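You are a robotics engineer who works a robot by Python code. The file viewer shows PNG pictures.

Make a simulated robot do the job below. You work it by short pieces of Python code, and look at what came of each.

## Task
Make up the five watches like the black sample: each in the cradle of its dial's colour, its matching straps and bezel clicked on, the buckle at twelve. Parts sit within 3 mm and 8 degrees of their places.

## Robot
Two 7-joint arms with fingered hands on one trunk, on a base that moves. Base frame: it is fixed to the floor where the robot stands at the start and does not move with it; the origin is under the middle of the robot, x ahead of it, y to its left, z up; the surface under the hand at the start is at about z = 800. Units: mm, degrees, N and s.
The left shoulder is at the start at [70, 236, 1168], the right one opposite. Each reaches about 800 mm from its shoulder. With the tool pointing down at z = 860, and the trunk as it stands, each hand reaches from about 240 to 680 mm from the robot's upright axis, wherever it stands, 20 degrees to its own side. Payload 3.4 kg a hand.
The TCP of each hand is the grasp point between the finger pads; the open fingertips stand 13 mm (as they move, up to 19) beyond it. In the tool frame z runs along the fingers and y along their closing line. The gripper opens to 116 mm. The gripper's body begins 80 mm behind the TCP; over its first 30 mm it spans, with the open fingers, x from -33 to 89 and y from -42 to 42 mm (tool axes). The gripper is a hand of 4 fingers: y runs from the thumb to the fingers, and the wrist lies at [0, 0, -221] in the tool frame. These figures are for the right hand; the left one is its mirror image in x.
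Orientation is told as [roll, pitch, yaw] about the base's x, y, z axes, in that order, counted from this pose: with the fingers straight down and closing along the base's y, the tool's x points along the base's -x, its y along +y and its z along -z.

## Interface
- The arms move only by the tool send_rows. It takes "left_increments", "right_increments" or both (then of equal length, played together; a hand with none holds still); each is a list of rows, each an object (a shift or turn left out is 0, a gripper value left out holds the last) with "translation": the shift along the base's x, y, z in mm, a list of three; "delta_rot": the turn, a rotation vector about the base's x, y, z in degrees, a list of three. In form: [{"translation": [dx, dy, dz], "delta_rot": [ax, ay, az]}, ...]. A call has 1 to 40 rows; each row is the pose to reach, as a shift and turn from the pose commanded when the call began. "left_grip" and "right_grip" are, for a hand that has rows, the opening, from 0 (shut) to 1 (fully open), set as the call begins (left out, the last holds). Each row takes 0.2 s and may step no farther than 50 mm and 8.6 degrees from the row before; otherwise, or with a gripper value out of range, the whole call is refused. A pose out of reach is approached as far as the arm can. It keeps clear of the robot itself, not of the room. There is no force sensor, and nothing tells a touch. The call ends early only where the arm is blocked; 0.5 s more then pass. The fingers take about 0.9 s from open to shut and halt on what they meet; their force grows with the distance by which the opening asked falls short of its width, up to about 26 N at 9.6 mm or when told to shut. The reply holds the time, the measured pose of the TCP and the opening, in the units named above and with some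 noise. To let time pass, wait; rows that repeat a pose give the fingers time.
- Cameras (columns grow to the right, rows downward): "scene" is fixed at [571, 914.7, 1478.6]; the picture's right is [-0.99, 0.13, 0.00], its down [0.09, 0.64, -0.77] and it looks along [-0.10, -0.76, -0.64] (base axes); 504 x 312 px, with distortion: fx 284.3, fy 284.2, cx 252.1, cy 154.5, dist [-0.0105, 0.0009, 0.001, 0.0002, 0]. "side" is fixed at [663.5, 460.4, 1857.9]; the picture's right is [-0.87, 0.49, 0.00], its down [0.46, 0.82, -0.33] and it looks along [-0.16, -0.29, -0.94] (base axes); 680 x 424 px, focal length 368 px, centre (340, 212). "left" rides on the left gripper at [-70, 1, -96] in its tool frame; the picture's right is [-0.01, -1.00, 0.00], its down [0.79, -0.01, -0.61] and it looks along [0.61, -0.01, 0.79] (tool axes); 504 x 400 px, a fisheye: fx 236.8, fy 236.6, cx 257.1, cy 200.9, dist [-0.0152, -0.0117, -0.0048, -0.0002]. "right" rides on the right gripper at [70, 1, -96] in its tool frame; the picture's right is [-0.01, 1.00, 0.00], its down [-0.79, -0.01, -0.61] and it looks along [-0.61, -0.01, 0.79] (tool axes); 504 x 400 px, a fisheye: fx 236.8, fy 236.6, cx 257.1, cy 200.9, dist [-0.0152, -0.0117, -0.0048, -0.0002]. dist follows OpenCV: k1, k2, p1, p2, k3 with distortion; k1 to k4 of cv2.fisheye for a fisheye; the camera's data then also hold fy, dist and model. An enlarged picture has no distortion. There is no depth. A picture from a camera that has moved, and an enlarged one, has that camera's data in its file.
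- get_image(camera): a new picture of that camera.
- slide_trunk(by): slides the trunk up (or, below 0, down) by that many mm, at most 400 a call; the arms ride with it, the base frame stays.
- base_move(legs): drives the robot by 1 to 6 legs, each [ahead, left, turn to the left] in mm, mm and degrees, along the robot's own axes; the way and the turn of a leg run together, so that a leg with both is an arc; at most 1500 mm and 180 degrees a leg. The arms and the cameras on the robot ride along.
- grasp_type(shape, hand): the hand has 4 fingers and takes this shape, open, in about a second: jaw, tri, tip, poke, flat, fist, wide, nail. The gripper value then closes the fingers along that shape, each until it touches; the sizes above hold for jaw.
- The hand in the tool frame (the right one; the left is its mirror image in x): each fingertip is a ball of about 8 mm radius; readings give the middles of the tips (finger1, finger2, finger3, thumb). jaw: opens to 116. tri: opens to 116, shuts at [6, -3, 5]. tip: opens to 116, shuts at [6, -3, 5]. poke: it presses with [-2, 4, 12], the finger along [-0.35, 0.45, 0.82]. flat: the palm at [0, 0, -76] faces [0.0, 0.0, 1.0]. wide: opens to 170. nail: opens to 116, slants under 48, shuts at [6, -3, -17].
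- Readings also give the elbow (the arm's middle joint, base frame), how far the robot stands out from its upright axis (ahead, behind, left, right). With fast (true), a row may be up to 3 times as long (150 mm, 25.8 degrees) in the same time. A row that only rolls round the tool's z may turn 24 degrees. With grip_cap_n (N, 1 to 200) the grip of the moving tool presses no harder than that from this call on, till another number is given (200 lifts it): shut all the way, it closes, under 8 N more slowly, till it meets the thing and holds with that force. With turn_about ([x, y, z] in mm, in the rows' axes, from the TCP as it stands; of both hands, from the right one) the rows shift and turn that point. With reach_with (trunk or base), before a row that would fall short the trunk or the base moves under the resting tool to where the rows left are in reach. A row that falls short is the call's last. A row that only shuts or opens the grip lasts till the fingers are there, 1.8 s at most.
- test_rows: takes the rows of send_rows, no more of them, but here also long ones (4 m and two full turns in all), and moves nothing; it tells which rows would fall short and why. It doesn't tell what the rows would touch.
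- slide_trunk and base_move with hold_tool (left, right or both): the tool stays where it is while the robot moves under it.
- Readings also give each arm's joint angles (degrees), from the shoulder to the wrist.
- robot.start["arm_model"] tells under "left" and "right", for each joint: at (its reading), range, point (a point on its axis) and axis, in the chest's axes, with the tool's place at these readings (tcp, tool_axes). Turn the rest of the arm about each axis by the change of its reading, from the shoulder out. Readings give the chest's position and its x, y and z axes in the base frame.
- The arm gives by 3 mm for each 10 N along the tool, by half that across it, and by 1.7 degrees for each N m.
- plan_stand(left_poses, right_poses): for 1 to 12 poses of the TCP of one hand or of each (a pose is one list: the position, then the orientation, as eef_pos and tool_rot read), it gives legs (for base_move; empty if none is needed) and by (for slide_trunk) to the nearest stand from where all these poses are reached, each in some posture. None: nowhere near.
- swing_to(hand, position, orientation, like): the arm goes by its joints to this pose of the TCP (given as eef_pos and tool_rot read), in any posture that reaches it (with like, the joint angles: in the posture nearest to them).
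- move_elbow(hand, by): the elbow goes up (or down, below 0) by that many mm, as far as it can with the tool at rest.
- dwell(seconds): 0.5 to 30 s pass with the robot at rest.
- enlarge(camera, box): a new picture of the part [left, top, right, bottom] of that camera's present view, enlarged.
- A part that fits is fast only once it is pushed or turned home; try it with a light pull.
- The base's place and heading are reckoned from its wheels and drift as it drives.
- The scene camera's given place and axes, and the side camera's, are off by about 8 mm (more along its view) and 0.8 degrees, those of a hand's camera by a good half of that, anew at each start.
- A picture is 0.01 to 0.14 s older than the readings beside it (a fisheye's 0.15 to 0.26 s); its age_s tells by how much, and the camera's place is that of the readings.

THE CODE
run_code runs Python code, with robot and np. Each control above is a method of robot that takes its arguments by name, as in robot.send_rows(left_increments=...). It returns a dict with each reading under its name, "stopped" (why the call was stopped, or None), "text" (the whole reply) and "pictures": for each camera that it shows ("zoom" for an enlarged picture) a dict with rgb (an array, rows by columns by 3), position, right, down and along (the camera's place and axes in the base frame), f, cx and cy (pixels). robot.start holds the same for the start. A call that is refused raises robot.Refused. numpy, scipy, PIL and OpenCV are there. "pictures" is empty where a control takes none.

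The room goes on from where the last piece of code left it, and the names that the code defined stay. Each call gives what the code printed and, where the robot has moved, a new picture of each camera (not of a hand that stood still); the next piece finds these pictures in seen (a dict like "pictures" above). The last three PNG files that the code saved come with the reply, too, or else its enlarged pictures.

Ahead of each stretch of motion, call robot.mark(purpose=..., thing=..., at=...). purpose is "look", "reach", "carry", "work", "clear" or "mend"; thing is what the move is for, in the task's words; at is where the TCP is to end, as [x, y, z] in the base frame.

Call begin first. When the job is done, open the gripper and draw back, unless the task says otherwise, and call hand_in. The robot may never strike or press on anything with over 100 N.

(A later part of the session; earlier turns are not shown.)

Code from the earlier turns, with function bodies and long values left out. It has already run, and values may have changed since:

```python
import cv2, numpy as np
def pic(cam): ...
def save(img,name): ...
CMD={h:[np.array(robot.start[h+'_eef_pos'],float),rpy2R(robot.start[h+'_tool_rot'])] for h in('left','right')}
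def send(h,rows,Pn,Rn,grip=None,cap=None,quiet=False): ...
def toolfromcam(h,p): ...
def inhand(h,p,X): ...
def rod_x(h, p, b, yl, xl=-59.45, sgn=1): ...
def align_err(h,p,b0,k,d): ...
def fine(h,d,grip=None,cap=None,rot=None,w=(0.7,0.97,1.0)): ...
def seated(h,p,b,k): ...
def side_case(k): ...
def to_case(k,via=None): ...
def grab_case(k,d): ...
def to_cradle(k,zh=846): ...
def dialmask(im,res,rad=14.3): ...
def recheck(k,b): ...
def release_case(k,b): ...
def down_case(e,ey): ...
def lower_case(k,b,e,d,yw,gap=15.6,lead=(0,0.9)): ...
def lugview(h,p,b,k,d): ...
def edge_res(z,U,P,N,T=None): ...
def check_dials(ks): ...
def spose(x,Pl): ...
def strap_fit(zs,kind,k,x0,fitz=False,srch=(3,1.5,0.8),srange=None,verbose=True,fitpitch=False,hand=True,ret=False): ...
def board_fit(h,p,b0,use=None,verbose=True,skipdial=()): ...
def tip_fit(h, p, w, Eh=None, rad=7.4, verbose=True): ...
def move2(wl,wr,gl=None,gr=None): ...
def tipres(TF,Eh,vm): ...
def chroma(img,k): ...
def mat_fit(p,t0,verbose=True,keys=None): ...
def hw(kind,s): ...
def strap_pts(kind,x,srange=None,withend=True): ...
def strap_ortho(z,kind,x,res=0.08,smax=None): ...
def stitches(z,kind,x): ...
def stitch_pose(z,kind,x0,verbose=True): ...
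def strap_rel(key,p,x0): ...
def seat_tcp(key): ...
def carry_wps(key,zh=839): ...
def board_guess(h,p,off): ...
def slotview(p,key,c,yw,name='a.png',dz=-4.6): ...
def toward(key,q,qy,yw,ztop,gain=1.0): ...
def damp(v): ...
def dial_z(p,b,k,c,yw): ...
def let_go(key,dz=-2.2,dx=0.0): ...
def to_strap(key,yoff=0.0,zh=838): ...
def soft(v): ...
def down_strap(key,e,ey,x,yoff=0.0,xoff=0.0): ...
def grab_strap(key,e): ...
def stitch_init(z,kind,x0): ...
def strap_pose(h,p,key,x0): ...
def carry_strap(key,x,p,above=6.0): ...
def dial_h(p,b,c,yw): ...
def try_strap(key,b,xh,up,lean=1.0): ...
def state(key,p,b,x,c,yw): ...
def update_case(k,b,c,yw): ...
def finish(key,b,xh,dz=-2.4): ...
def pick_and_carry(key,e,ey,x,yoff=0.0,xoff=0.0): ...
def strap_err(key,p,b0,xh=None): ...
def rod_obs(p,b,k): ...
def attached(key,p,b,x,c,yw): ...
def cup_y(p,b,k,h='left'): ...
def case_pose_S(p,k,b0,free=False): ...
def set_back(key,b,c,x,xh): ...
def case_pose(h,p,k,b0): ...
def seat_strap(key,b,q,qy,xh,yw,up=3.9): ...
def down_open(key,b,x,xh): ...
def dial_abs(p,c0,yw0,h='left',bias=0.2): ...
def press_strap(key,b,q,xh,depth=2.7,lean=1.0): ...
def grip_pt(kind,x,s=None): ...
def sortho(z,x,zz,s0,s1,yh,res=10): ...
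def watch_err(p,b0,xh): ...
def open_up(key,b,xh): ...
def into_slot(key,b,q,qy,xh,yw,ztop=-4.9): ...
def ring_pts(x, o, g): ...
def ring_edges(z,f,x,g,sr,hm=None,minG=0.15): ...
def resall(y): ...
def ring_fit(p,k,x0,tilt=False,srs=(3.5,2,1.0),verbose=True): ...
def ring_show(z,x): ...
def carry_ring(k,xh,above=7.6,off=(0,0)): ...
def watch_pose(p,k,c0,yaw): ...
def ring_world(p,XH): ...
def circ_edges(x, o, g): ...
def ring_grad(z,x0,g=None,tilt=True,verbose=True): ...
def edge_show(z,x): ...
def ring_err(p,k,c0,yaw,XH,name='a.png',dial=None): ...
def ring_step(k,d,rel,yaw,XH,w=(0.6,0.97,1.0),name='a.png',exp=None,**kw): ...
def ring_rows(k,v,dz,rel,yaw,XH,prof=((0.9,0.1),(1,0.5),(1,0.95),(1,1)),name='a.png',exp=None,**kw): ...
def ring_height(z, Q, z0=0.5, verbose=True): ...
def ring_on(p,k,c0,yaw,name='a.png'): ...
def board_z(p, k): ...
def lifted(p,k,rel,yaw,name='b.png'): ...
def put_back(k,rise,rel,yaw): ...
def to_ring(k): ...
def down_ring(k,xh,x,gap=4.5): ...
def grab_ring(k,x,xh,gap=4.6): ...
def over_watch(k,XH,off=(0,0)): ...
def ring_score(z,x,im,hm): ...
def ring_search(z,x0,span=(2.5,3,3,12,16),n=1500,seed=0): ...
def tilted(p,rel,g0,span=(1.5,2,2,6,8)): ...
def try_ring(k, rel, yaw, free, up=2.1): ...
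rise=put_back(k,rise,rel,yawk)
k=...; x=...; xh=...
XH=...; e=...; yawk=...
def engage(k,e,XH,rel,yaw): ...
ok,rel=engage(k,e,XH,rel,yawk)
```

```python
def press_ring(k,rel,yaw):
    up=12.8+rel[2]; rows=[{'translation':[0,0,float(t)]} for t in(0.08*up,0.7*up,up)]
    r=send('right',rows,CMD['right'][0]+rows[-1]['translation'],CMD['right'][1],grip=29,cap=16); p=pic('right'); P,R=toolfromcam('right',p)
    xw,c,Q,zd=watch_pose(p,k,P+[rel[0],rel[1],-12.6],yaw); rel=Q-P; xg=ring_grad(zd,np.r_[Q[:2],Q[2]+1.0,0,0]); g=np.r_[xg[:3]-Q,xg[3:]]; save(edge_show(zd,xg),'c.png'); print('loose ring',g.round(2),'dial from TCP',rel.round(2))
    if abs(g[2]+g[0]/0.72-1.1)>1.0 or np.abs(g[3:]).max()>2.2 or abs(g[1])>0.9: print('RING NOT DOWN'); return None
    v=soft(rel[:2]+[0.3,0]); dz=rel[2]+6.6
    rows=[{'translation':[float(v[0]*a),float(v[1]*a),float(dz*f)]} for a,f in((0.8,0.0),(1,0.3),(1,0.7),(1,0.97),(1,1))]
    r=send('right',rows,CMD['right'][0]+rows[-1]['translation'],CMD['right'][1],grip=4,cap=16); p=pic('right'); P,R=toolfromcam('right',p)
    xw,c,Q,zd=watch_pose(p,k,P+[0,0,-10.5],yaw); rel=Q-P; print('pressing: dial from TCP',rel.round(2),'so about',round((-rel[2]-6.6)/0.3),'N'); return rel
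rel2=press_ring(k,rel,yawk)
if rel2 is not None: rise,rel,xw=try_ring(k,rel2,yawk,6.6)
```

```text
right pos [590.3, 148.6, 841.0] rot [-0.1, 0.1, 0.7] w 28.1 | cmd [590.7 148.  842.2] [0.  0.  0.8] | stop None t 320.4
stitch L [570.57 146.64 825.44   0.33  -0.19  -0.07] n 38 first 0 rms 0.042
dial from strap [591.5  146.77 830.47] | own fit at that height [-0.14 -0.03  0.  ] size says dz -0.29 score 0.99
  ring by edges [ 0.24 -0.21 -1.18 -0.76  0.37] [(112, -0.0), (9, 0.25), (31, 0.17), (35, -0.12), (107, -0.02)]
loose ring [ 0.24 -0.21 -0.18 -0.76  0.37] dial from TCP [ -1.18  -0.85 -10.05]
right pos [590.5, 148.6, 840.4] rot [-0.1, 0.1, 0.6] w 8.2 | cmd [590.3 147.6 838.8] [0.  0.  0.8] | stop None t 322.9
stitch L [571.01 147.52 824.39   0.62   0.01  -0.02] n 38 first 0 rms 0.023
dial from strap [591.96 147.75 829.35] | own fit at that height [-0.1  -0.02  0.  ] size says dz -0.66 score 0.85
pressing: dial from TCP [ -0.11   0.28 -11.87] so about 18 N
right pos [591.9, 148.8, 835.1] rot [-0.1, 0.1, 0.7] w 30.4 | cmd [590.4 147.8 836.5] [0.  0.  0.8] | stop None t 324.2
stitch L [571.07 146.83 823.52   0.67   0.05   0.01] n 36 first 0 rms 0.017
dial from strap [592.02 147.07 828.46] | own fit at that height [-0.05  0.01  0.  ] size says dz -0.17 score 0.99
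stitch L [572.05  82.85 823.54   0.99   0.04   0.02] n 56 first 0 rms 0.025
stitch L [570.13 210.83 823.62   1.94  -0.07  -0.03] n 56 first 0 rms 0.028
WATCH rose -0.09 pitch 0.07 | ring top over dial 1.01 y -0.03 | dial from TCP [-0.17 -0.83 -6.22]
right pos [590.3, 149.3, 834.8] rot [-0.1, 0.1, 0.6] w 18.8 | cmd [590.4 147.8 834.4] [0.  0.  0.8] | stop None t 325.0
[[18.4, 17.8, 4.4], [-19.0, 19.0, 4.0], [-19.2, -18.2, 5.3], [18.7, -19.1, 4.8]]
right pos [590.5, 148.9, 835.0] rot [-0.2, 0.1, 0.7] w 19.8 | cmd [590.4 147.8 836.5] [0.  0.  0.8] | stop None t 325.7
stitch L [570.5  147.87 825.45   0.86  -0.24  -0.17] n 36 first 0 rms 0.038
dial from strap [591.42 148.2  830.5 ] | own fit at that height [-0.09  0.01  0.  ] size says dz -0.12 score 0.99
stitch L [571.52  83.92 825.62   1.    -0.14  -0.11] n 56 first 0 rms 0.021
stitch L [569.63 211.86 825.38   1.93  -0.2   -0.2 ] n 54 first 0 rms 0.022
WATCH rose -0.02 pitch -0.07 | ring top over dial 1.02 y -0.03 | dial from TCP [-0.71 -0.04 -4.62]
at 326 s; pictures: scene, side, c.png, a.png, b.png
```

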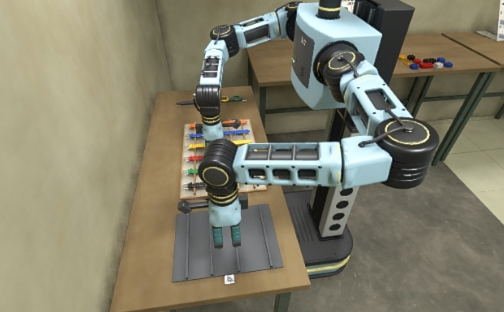

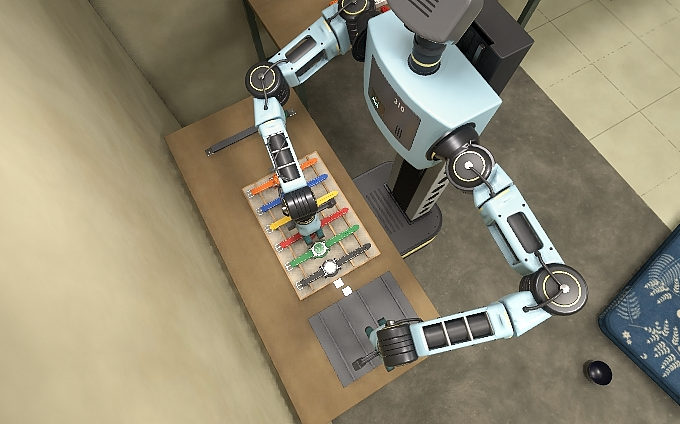

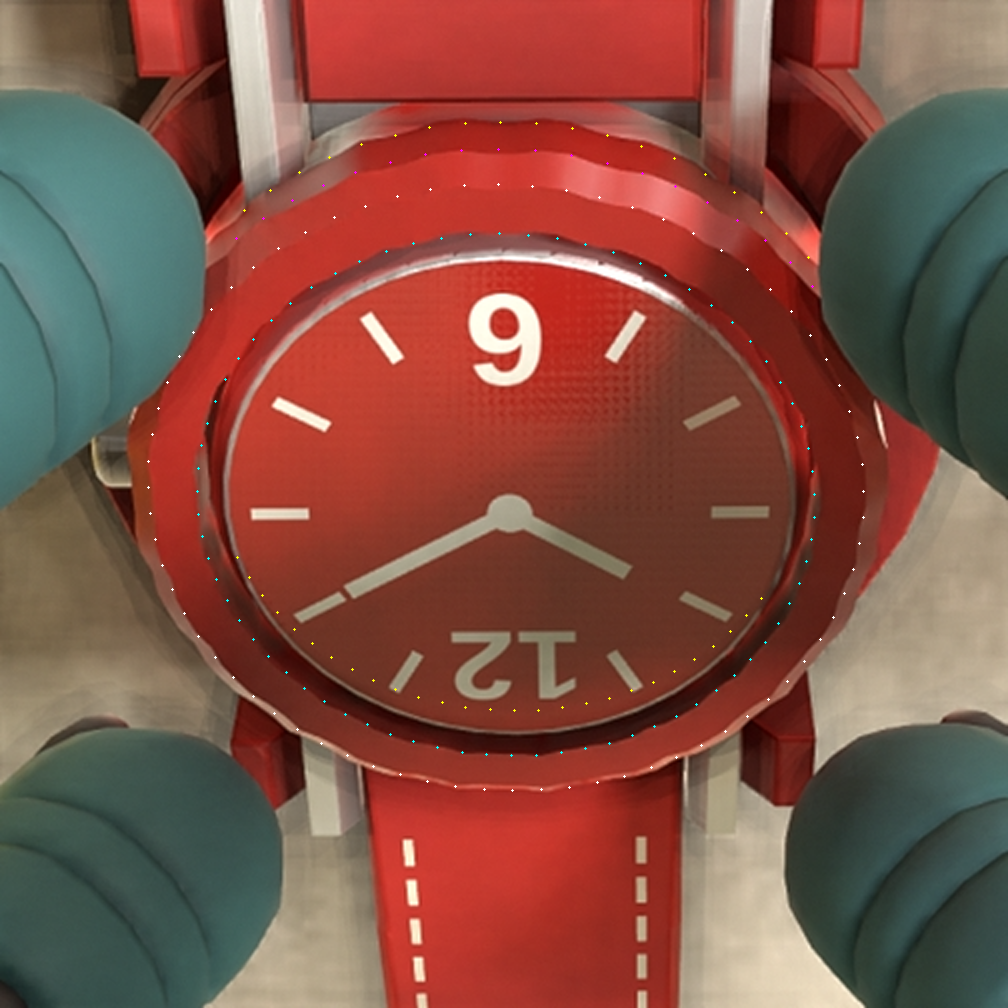

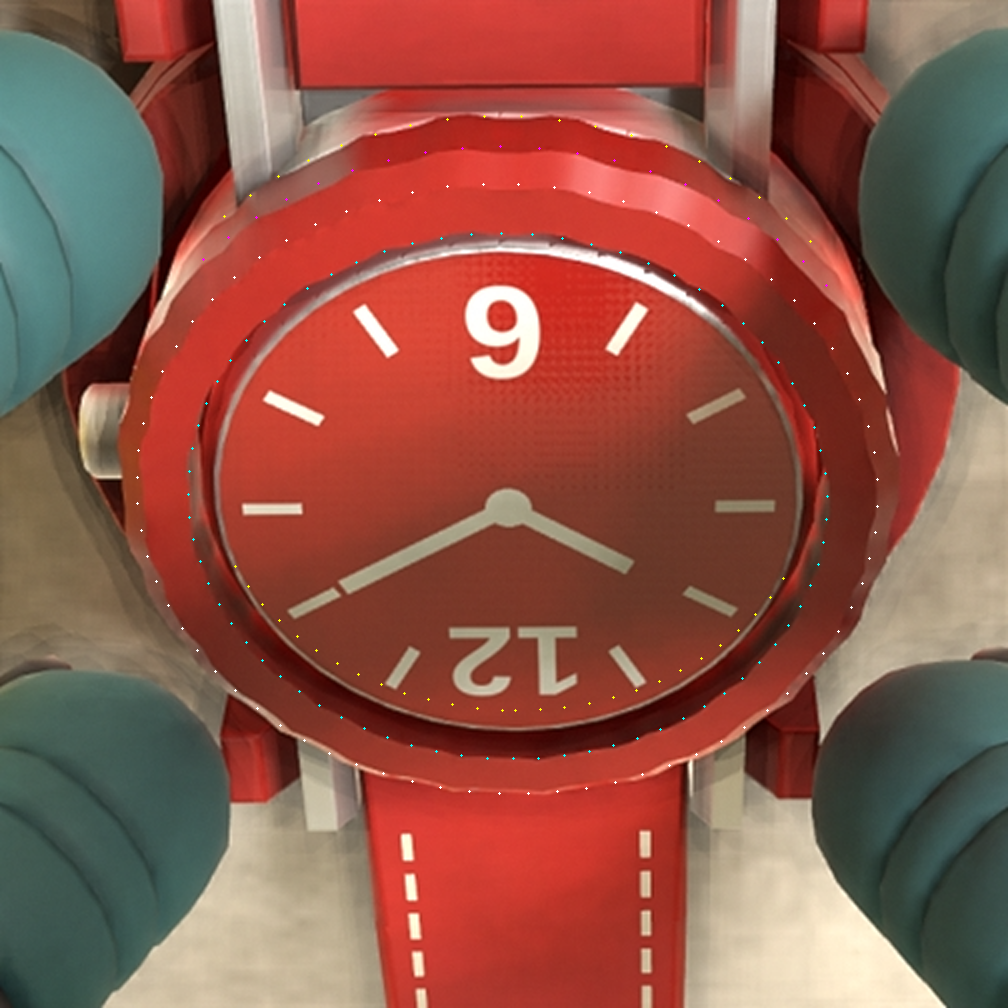

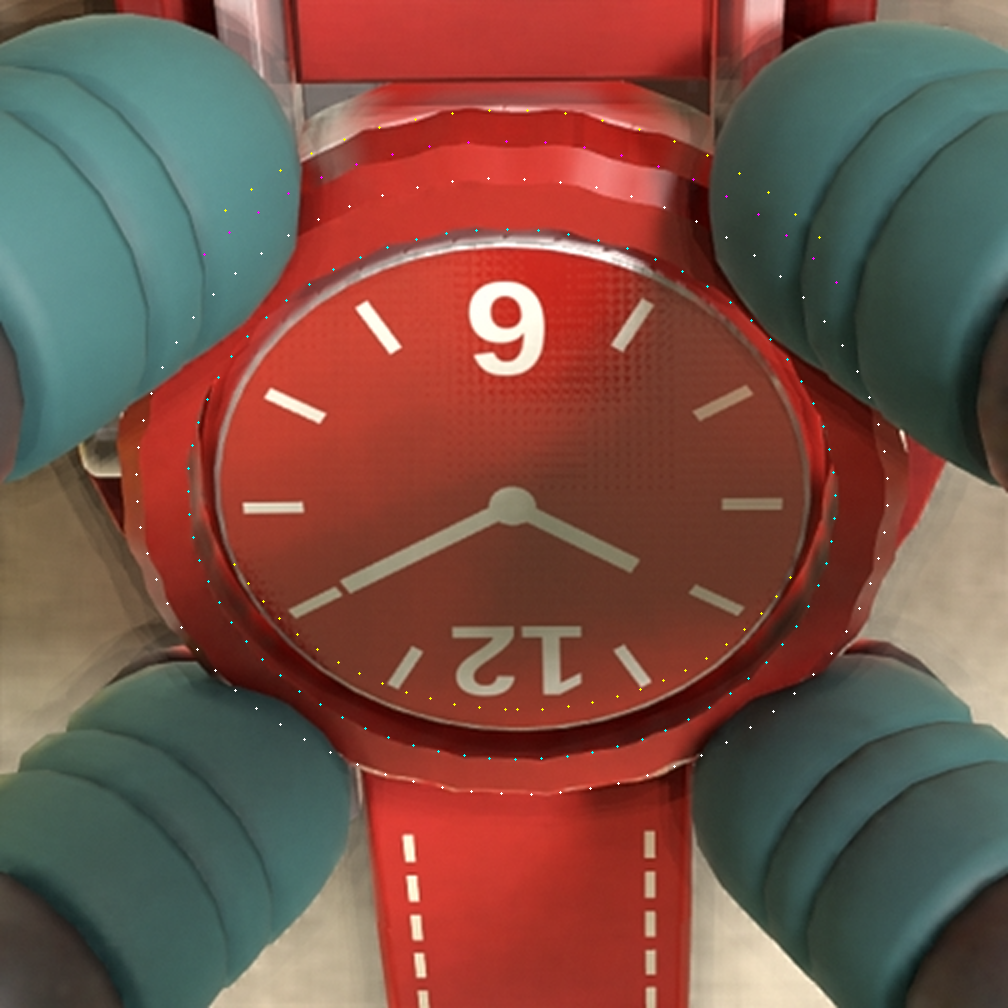

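```python
r=fine('right',[0,0,1.6],w=(0.7,1.0,1.0)); p=pic('right'); rise,rel,xw=lifted(p,k,rel,yawk)
```

```text
right pos [590.6, 148.6, 837.3] rot [-0.1, 0.1, 0.7] w 19.3 | cmd [590.4 147.8 838.1] [0.  0.  0.8] | stop None t 326.4
stitch L [570.04 148.87 827.81   0.64  -0.16  -0.23] n 36 first 0 rms 0.015
dial from strap [590.97 149.13 832.83] | own fit at that height [-0.07  0.02  0.  ] size says dz 0.03 score 0.99
stitch L [571.41  84.14 825.77   0.97  -0.13  -0.04] n 56 first 0 rms 0.023
stitch L [569.57 212.14 825.7    1.93  -0.17  -0.05] n 56 first 0 rms 0.028
WATCH rose 2.08 pitch -0.01 | ring top over dial 1.03 y -0.02 | dial from TCP [-0.59  0.18 -5.04]
at 326 s; pictures: scene, side, b.png
```

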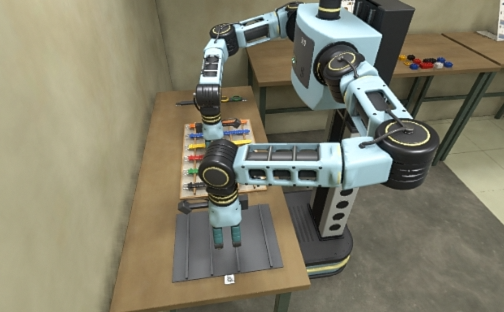

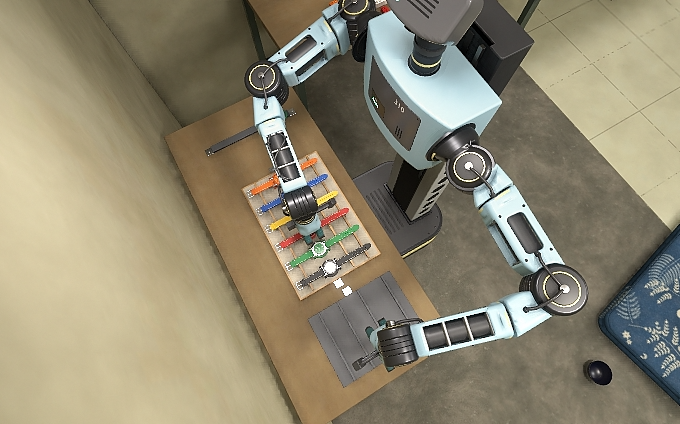

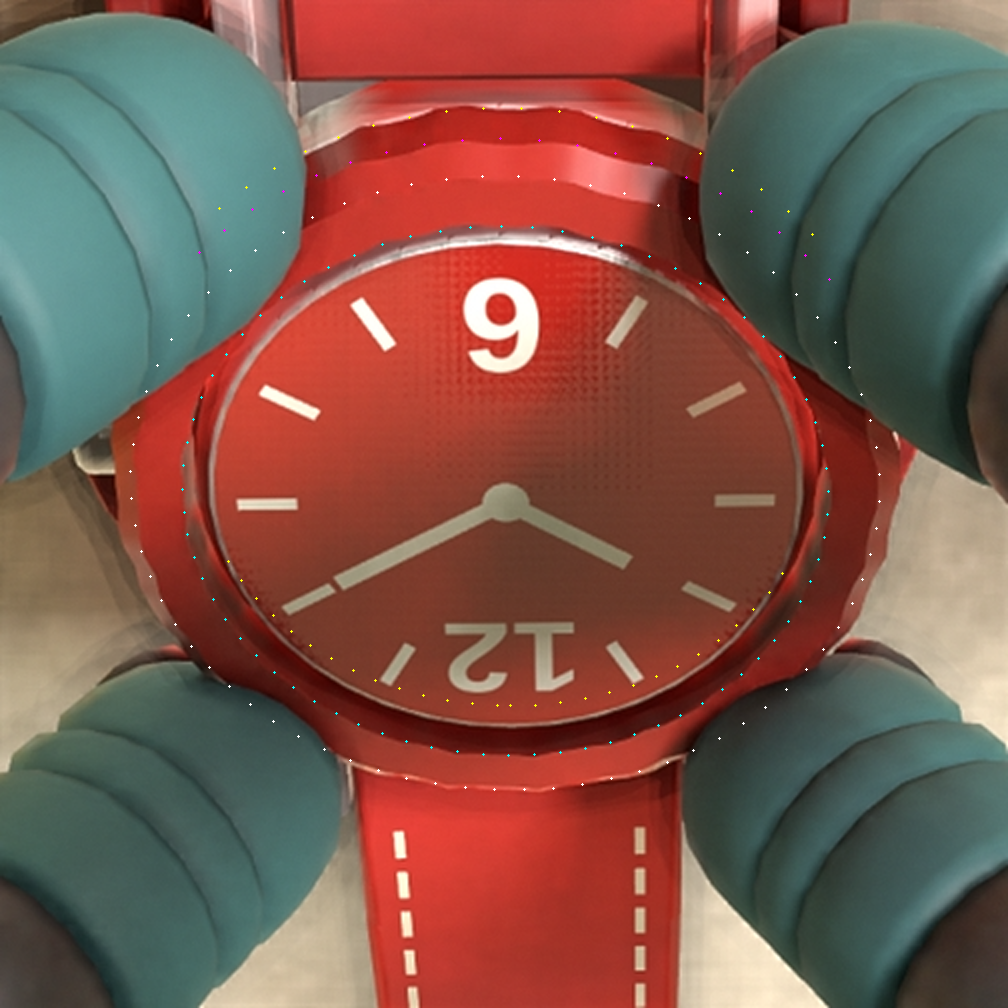

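```python
rise=put_back(k,rise+0.4,rel,yawk)
if abs(rise)<0.5:
    k='yellow'; x,xh=to_ring(k)
    if np.hypot(*xh[:2])<3.5 and abs(xh[2]+19.5)<2: x,xh=down_ring(k,xh,x,gap=3.7)
```

```text
right pos [591.2, 148.3, 836.2] rot [-0.1, 0.1, 0.7] w 19.6 | cmd [590.4 147.8 835.5] [0.  0.  0.8] | stop None t 326.9
right pos [591.1, 148.5, 835.8] rot [-0.1, 0.1, 0.7] w 37.0 | cmd [590.4 147.8 835.5] [0.  0.  0.8] | stop None t 327.9
stitch L [572.46 147.64 824.69   0.78  -0.08  -0.24] n 36 first 1 rms 0.013
dial from strap [593.4  147.95 829.68] | own fit at that height [-3.54 -0.08  0.  ] size says dz -0.38 score 0.99
stitch L [570.2   83.5  824.83   0.89  -0.03  -0.1 ] n 56 first 0 rms 0.021
stitch L [568.57 211.5  824.55   1.84  -0.05  -0.13] n 56 first 0 rms 0.035
WATCH rose 0.02 pitch -0.04 | ring top over dial 1.0 y -0.06 | dial from TCP [-0.61 -0.46 -6.02]
[[18.7, 25.8, 5.2], [-18.9, 26.3, 5.7], [-19.4, -26.6, 3.7], [19.5, -26.6, 4.5]]
right pos [539.0, -256.2, 835.1] rot [-0.1, 0.1, 0.6] w 37.5 | cmd [ 538.3 -255.2  834. ] [0.  0.  0.8] | stop None t 331.9
right actual [ 538.96 -256.39  834.46] [0.06 0.03 0.66] off [ 0.66 -1.19  0.46] w 37.5
ring yellow [ 540.07 -256.01  814.06    0.     -0.  ] n 269 / 273 rms 0.182 | from TCP [  1.11   0.37 -20.4 ]
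  ring by edges [-0.31  0.03  0.82 -0.   -0.  ] [(141, -0.01), (52, 0.04), (39, 0.04), (37, -0.13), (84, -0.01)]
  by edges, from TCP [  0.79   0.4  -19.57]
right pos [539.4, -256.3, 816.4] rot [-0.1, 0.1, 0.7] w 37.5 | cmd [ 538.5 -255.1  818.1] [0.  0.  0.8] | stop None t 333.2
right actual [ 539.57 -256.15  817.49] [-0.06  0.09  0.79] off [ 1.09 -1.04 -0.64] w 37.5
ring yellow [ 539.75 -255.87  813.47   -0.      0.  ] n 266 / 270 rms 0.192 | from TCP [ 0.19  0.27 -4.02]
  ring by edges [-0.3   0.02  0.61 -0.   -0.  ] [(137, 0.02), (48, 0.1), (38, 0.07), (39, -0.13), (106, -0.05)]
  by edges, from TCP [-0.12  0.3  -3.41]
at 333 s; pictures: scene, right, side, b.png, a.png
```

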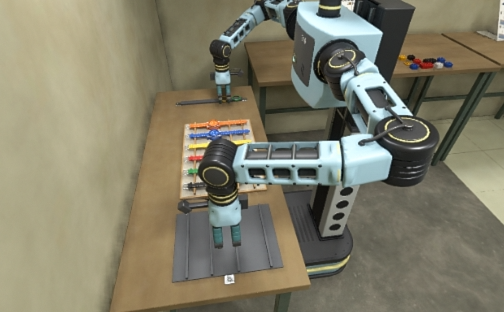

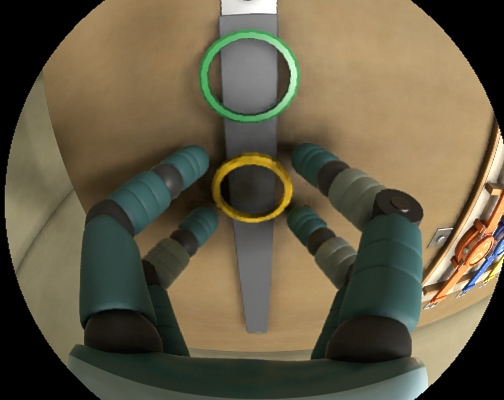

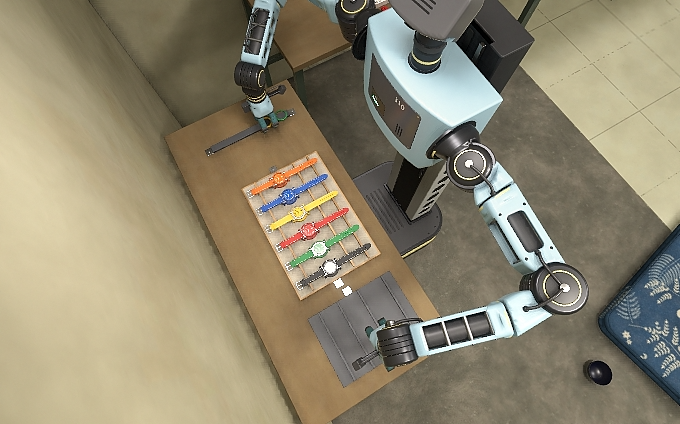

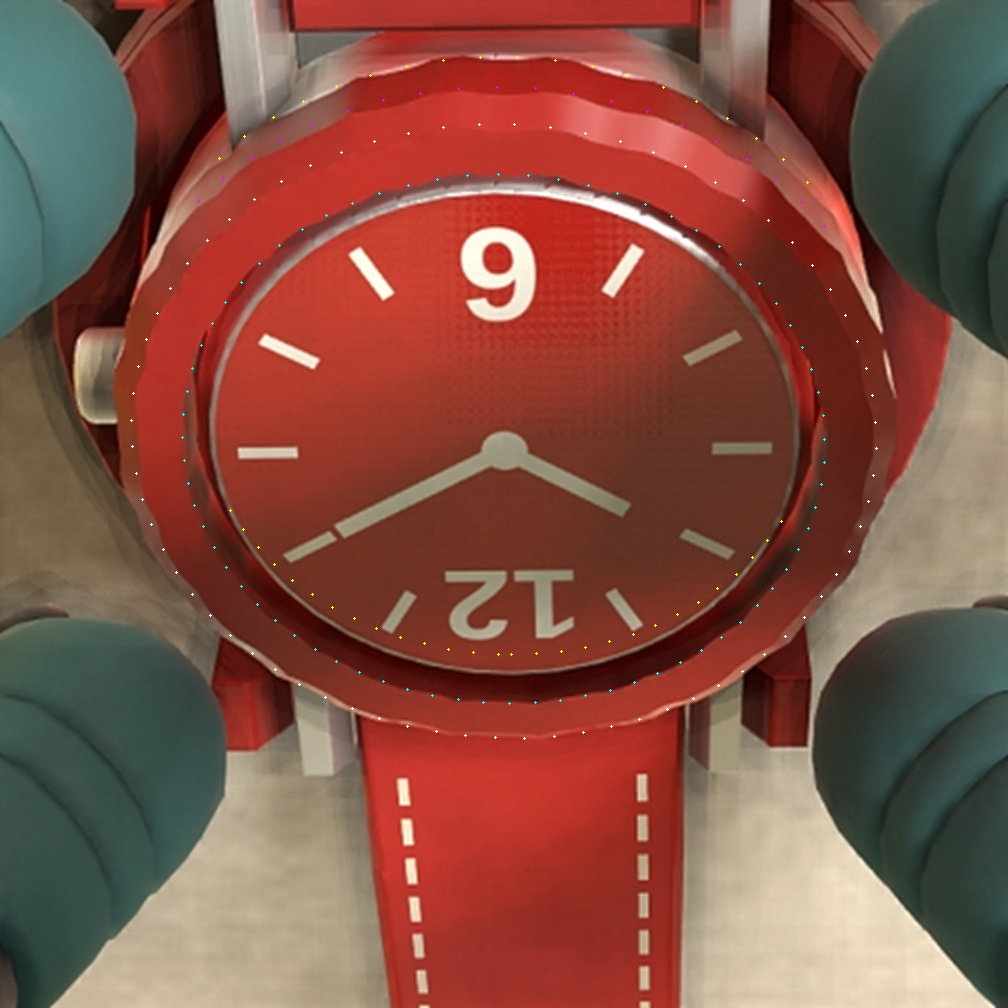

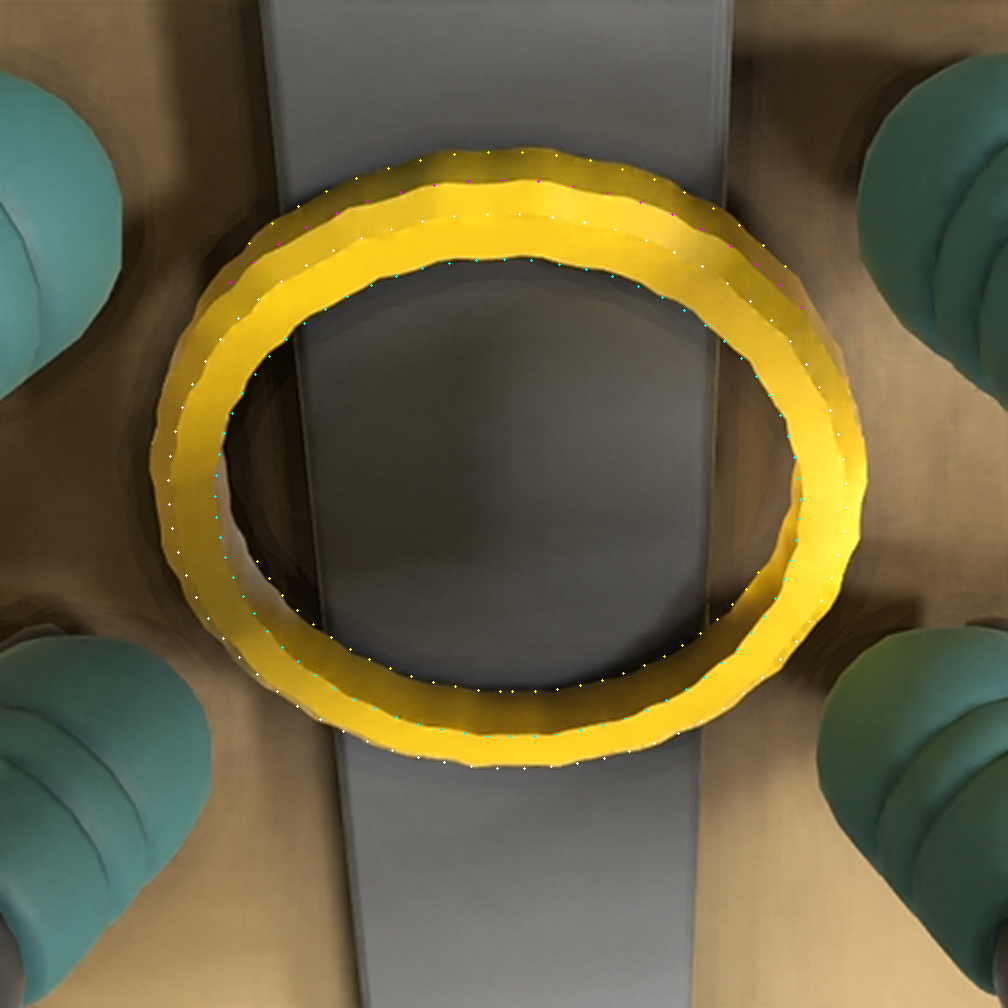

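```python
_wp=watch_pose
def watch_pose(p,k,c0,yaw):
    x,c,Q,zd=_wp(p,k,c0,yaw); n=round((Q[0]-c[0])/3.4)
    if n: x[:3]=spose(x,[3.4*n,0,0]); c=spose(x,[20.95,0,4.96]); print('  (stitch count put right)')
    return x,c,Q,zd
xg_,xhg,_=ring_fit(pic('right'),'green',np.r_[x[:3]-[56,0.8,0]])
XH,ok=grab_ring(k,x,xh,gap=3.4)
if ok and XH[2]>-4.3: e,XH,rel,xw=over_watch(k,XH,off=(0.4,0.0)); yawk=xw[3]
```

```text
ring green [ 483.31 -256.65  812.67    0.      0.  ] n 192 / 221 rms 0.194 | from TCP [-56.26   0.27  -4.82]
right pos [539.4, -256.3, 816.5] rot [-0.1, 0.1, 0.6] w 19.8 | cmd [ 538.4 -254.9  818.1] [0.  0.  0.8] | stop None t 334.6
[[19.5, 16.2, 4.2], [-19.0, 18.3, 4.1], [-19.0, -16.5, 3.6], [19.0, -17.3, 3.8]]
ring yellow [ 539.94 -255.7   814.68    0.     -0.  ] n 213 / 223 rms 0.196 | from TCP [ 0.36  0.55 -3.04]
  ring by edges [-0.37  0.03  0.66  0.17 -0.12] [(138, 0.01), (51, 0.11), (21, 0.15), (24, -0.12), (74, -0.1)]
  in hand [-0.01  0.59 -2.37] tilt [ 0.2 -0.1]
at 335 s; pictures: scene, right, side, c.png
```

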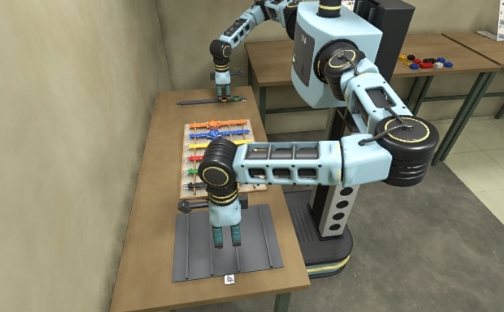

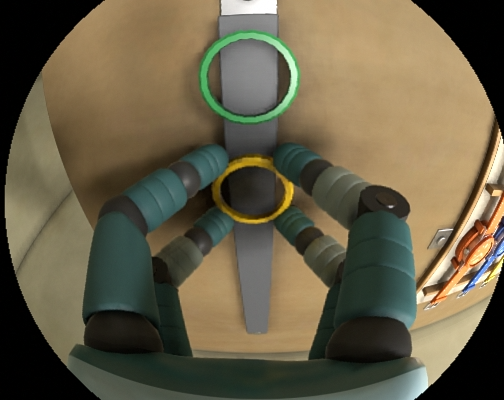

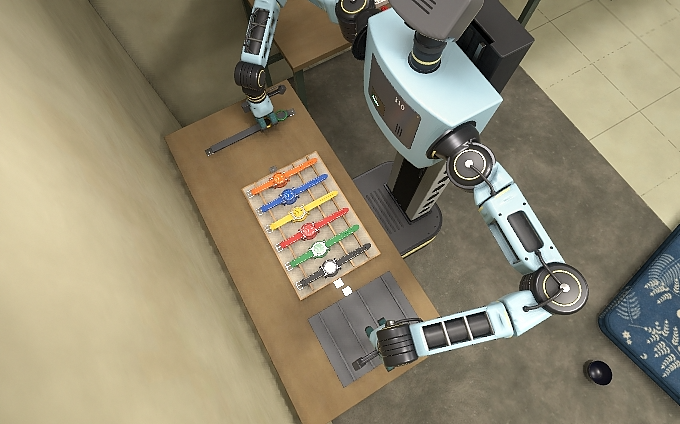

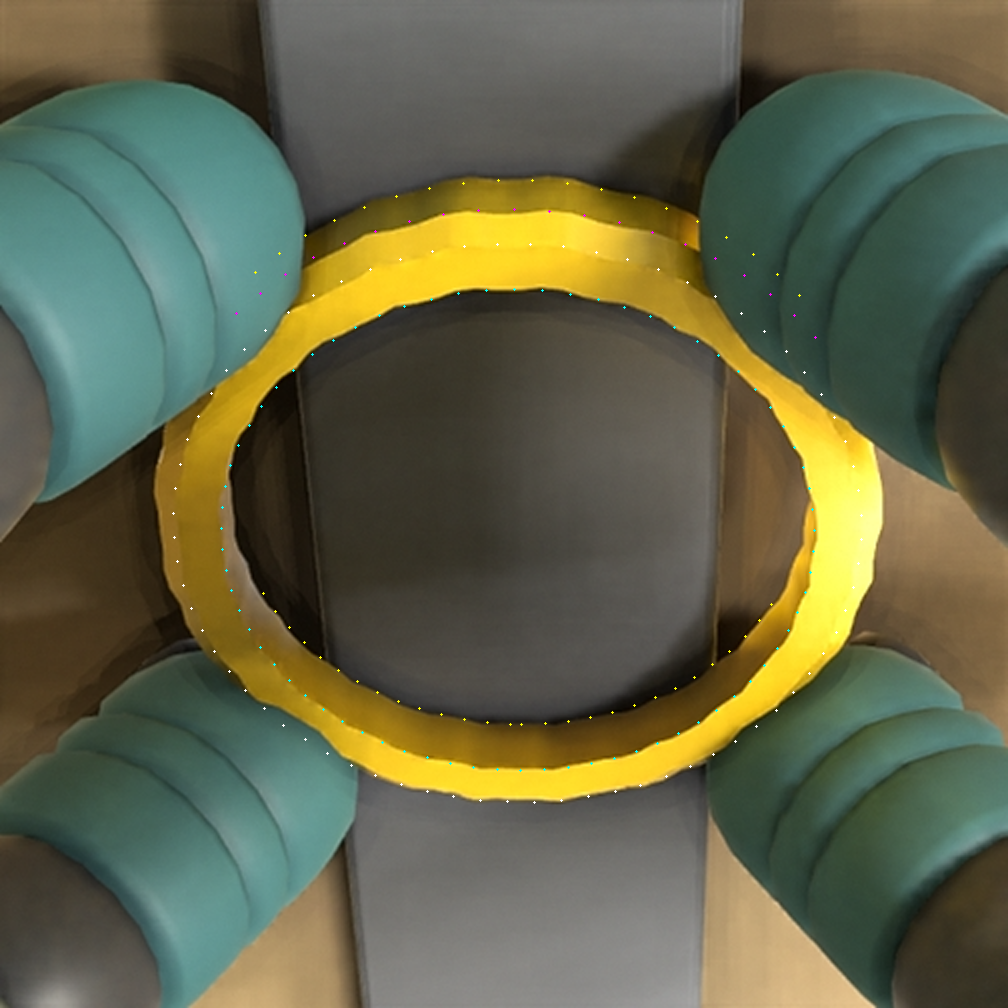

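```python
e,XH,rel,xw=over_watch(k,XH,off=(0.4,0.0)); yawk=xw[3]
```

```text
right pos [591.2, 83.8, 838.3] rot [-0.1, 0.1, 0.6] w 19.4 | cmd [590.6  83.  838.9] [0.  0.  0.8] | stop None t 338.8
right actual [592.71  83.79 838.39] [ 0.04 -0.    0.75] off [ 2.13  0.81 -0.48] w 19.4
stitch L [571.55  83.46 824.51   1.    -0.14  -0.01] n 38 first 0 rms 0.048
dial from strap [592.49  83.82 829.52] | own fit at that height [-0.06 -0.18  0.  ] size says dz -0.69 score 0.9
  ring by edges [ 0.16 -0.41  0.67  0.   -0.73] [(121, 0.02), (47, 0.05), (19, 0.13), (16, -0.12), (73, -0.09)]
  ring by edges [-0.    0.    0.01  0.01 -0.04] [(121, 0.02), (47, 0.06), (19, 0.13), (17, -0.13), (73, -0.1)]
RING from dial [0.39 0.27 7.18] tilt [ 0.  -0.8] in hand [ 0.14  0.18 -1.7 ] | dial from TCP [-0.25 -0.09 -8.87]
at 339 s; pictures: scene, right, side, a.png
```

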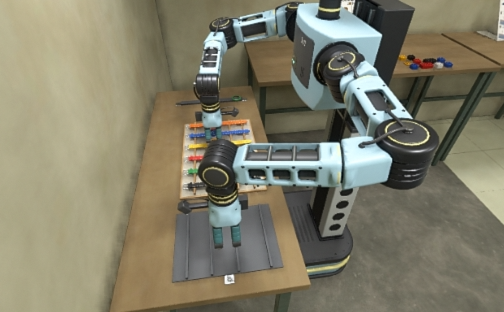

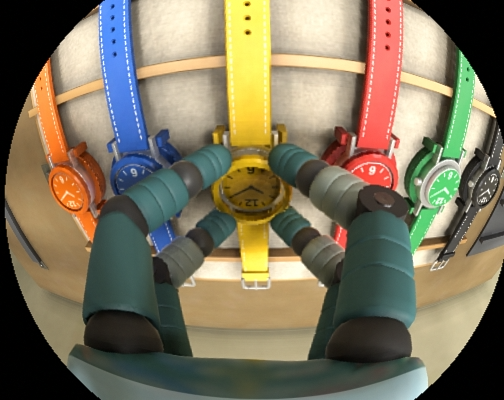

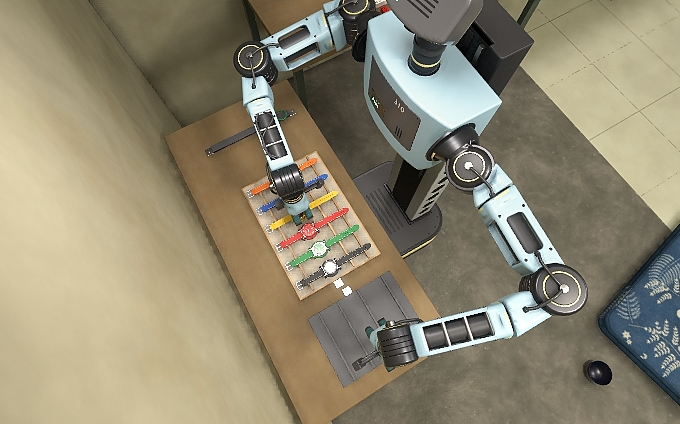

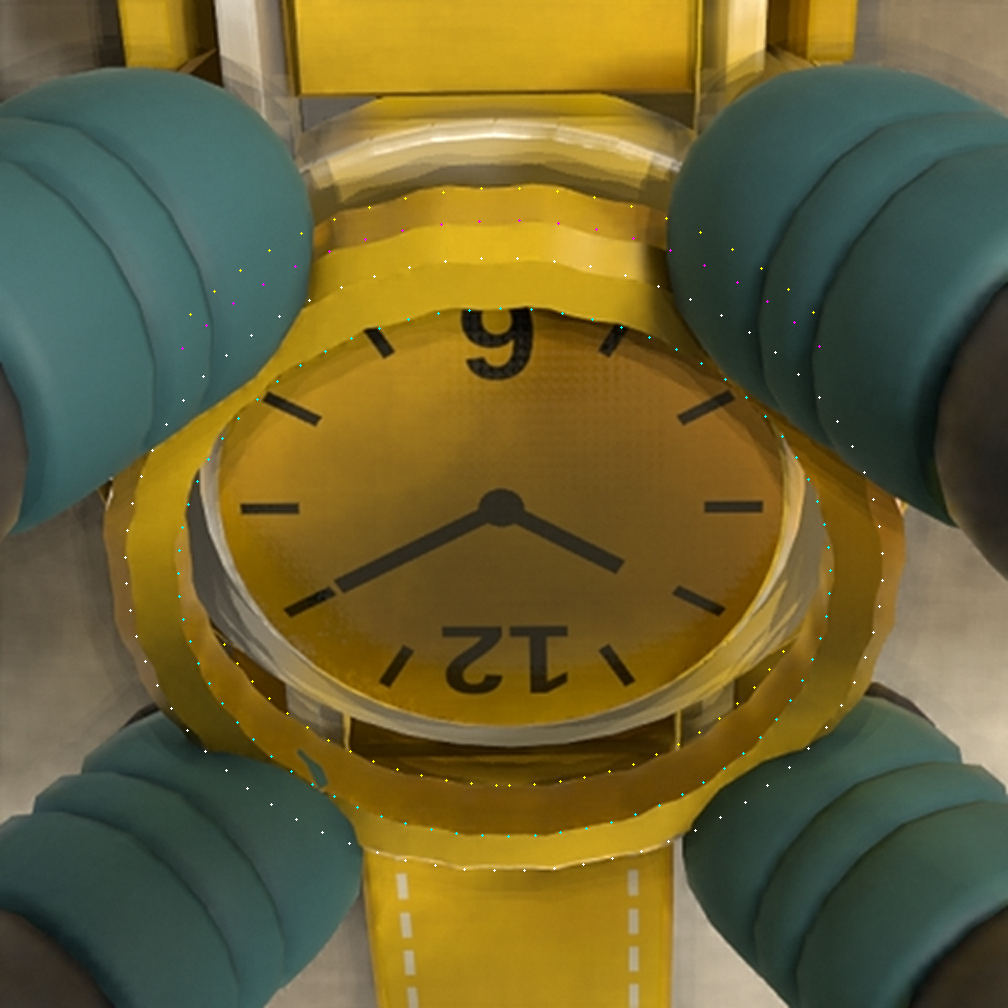

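```python
def engage(k,e,XH,rel,yaw,low=4.9):
    robot.mark(purpose='work',thing=k+' bezel',at=[float(t) for t in CMD['right'][0]-[e[0],e[1],e[2]-1.3]])
    for i in range(3):
        v=np.array([0.35-e[0],-e[1]])
        if i and np.hypot(*v)<0.95: break
        e,XH,rel,xw,p=ring_rows(k,soft(v)*1.1 if i==0 else v*0.6,min(4.7-e[2],0),rel,yaw,XH,prof=((0.8,0.5),(1,0.97),(1,1)))
    else: print('not centred'); return False,rel
    v=np.array([0.35-e[0],-e[1]])*0.65; dz=rel[2]+low
    rows=[{'translation':[float(v[0]*a),float(v[1]*a),float(dz*f)]} for a,f in((0.9,0.1),(1,0.55),(1,0.96),(1,1))]
    r=send('right',rows,CMD['right'][0]+rows[-1]['translation'],CMD['right'][1]); p=pic('right'); P,R=toolfromcam('right',p)
    xw,c,Q,zd=watch_pose(p,k,P+[0,0,-4.9],yaw); rel=Q-P; xg=ring_grad(zd,ring_world(p,XH)); print('dial from TCP',rel.round(2),'ring in hand was',XH.round(2),'ring from dial',np.r_[xg[:3]-Q,xg[3:]].round(2)); save(edge_show(zd,xg),'b.png')
    return rel[2]>-5.9,rel
ok,rel=engage(k,e,XH,rel,yawk,low=4.1); print(ok)
```

```text
right pos [590.6, 84.9, 835.6] rot [-0.1, 0.1, 0.7] w 19.4 | cmd [590.6  82.8 836.4] [0.  0.  0.8] | stop None t 340.0
right actual [592.45  82.97 836.36] [-0.06  0.03  0.63] off [ 1.88  0.12 -0.03] w 19.4
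stitch L [571.69  83.34 825.66   0.88  -0.07  -0.03] n 36 first 0 rms 0.019
dial from strap [592.64  83.67 830.65] | own fit at that height [-0.05 -0.17  0.  ] size says dz -0.9 score 0.96
  ring by edges [ 0.22 -0.21 -0.3  -0.32 -0.06] [(115, 0.03), (43, 0.07), (7, 0.27), (17, -0.11), (79, -0.07)]
RING from dial [ 0.19 -0.61  3.71] tilt [-0.3 -0.1] in hand [ 0.35 -0.03 -2.  ] | dial from TCP [ 0.16  0.58 -5.71]
right pos [591.1, 85.0, 835.2] rot [-0.1, 0.1, 0.7] w 19.4 | cmd [590.7  83.2 834.8] [0.  0.  0.8] | stop None t 341.4
stitch L [571.65  83.36 825.77   0.89  -0.02  -0.21] n 36 first 0 rms 0.014
dial from strap [592.59  83.7  830.74] | own fit at that height [-0.03 -0.21  0.  ] size says dz -0.62 score 0.95
  ring by edges [ 0.09 -0.23 -0.02 -0.16  0.21] [(117, 0.04), (46, 0.09), (12, 0.21), (18, -0.13), (79, -0.09)]
dial from TCP [-0.24  0.45 -5.29] ring in hand was [ 0.35 -0.03 -2.  ] ring from dial [ 0.69 -0.7   3.26 -0.16  0.21]
True
at 341 s; pictures: scene, right, side, a.png, b.png
```

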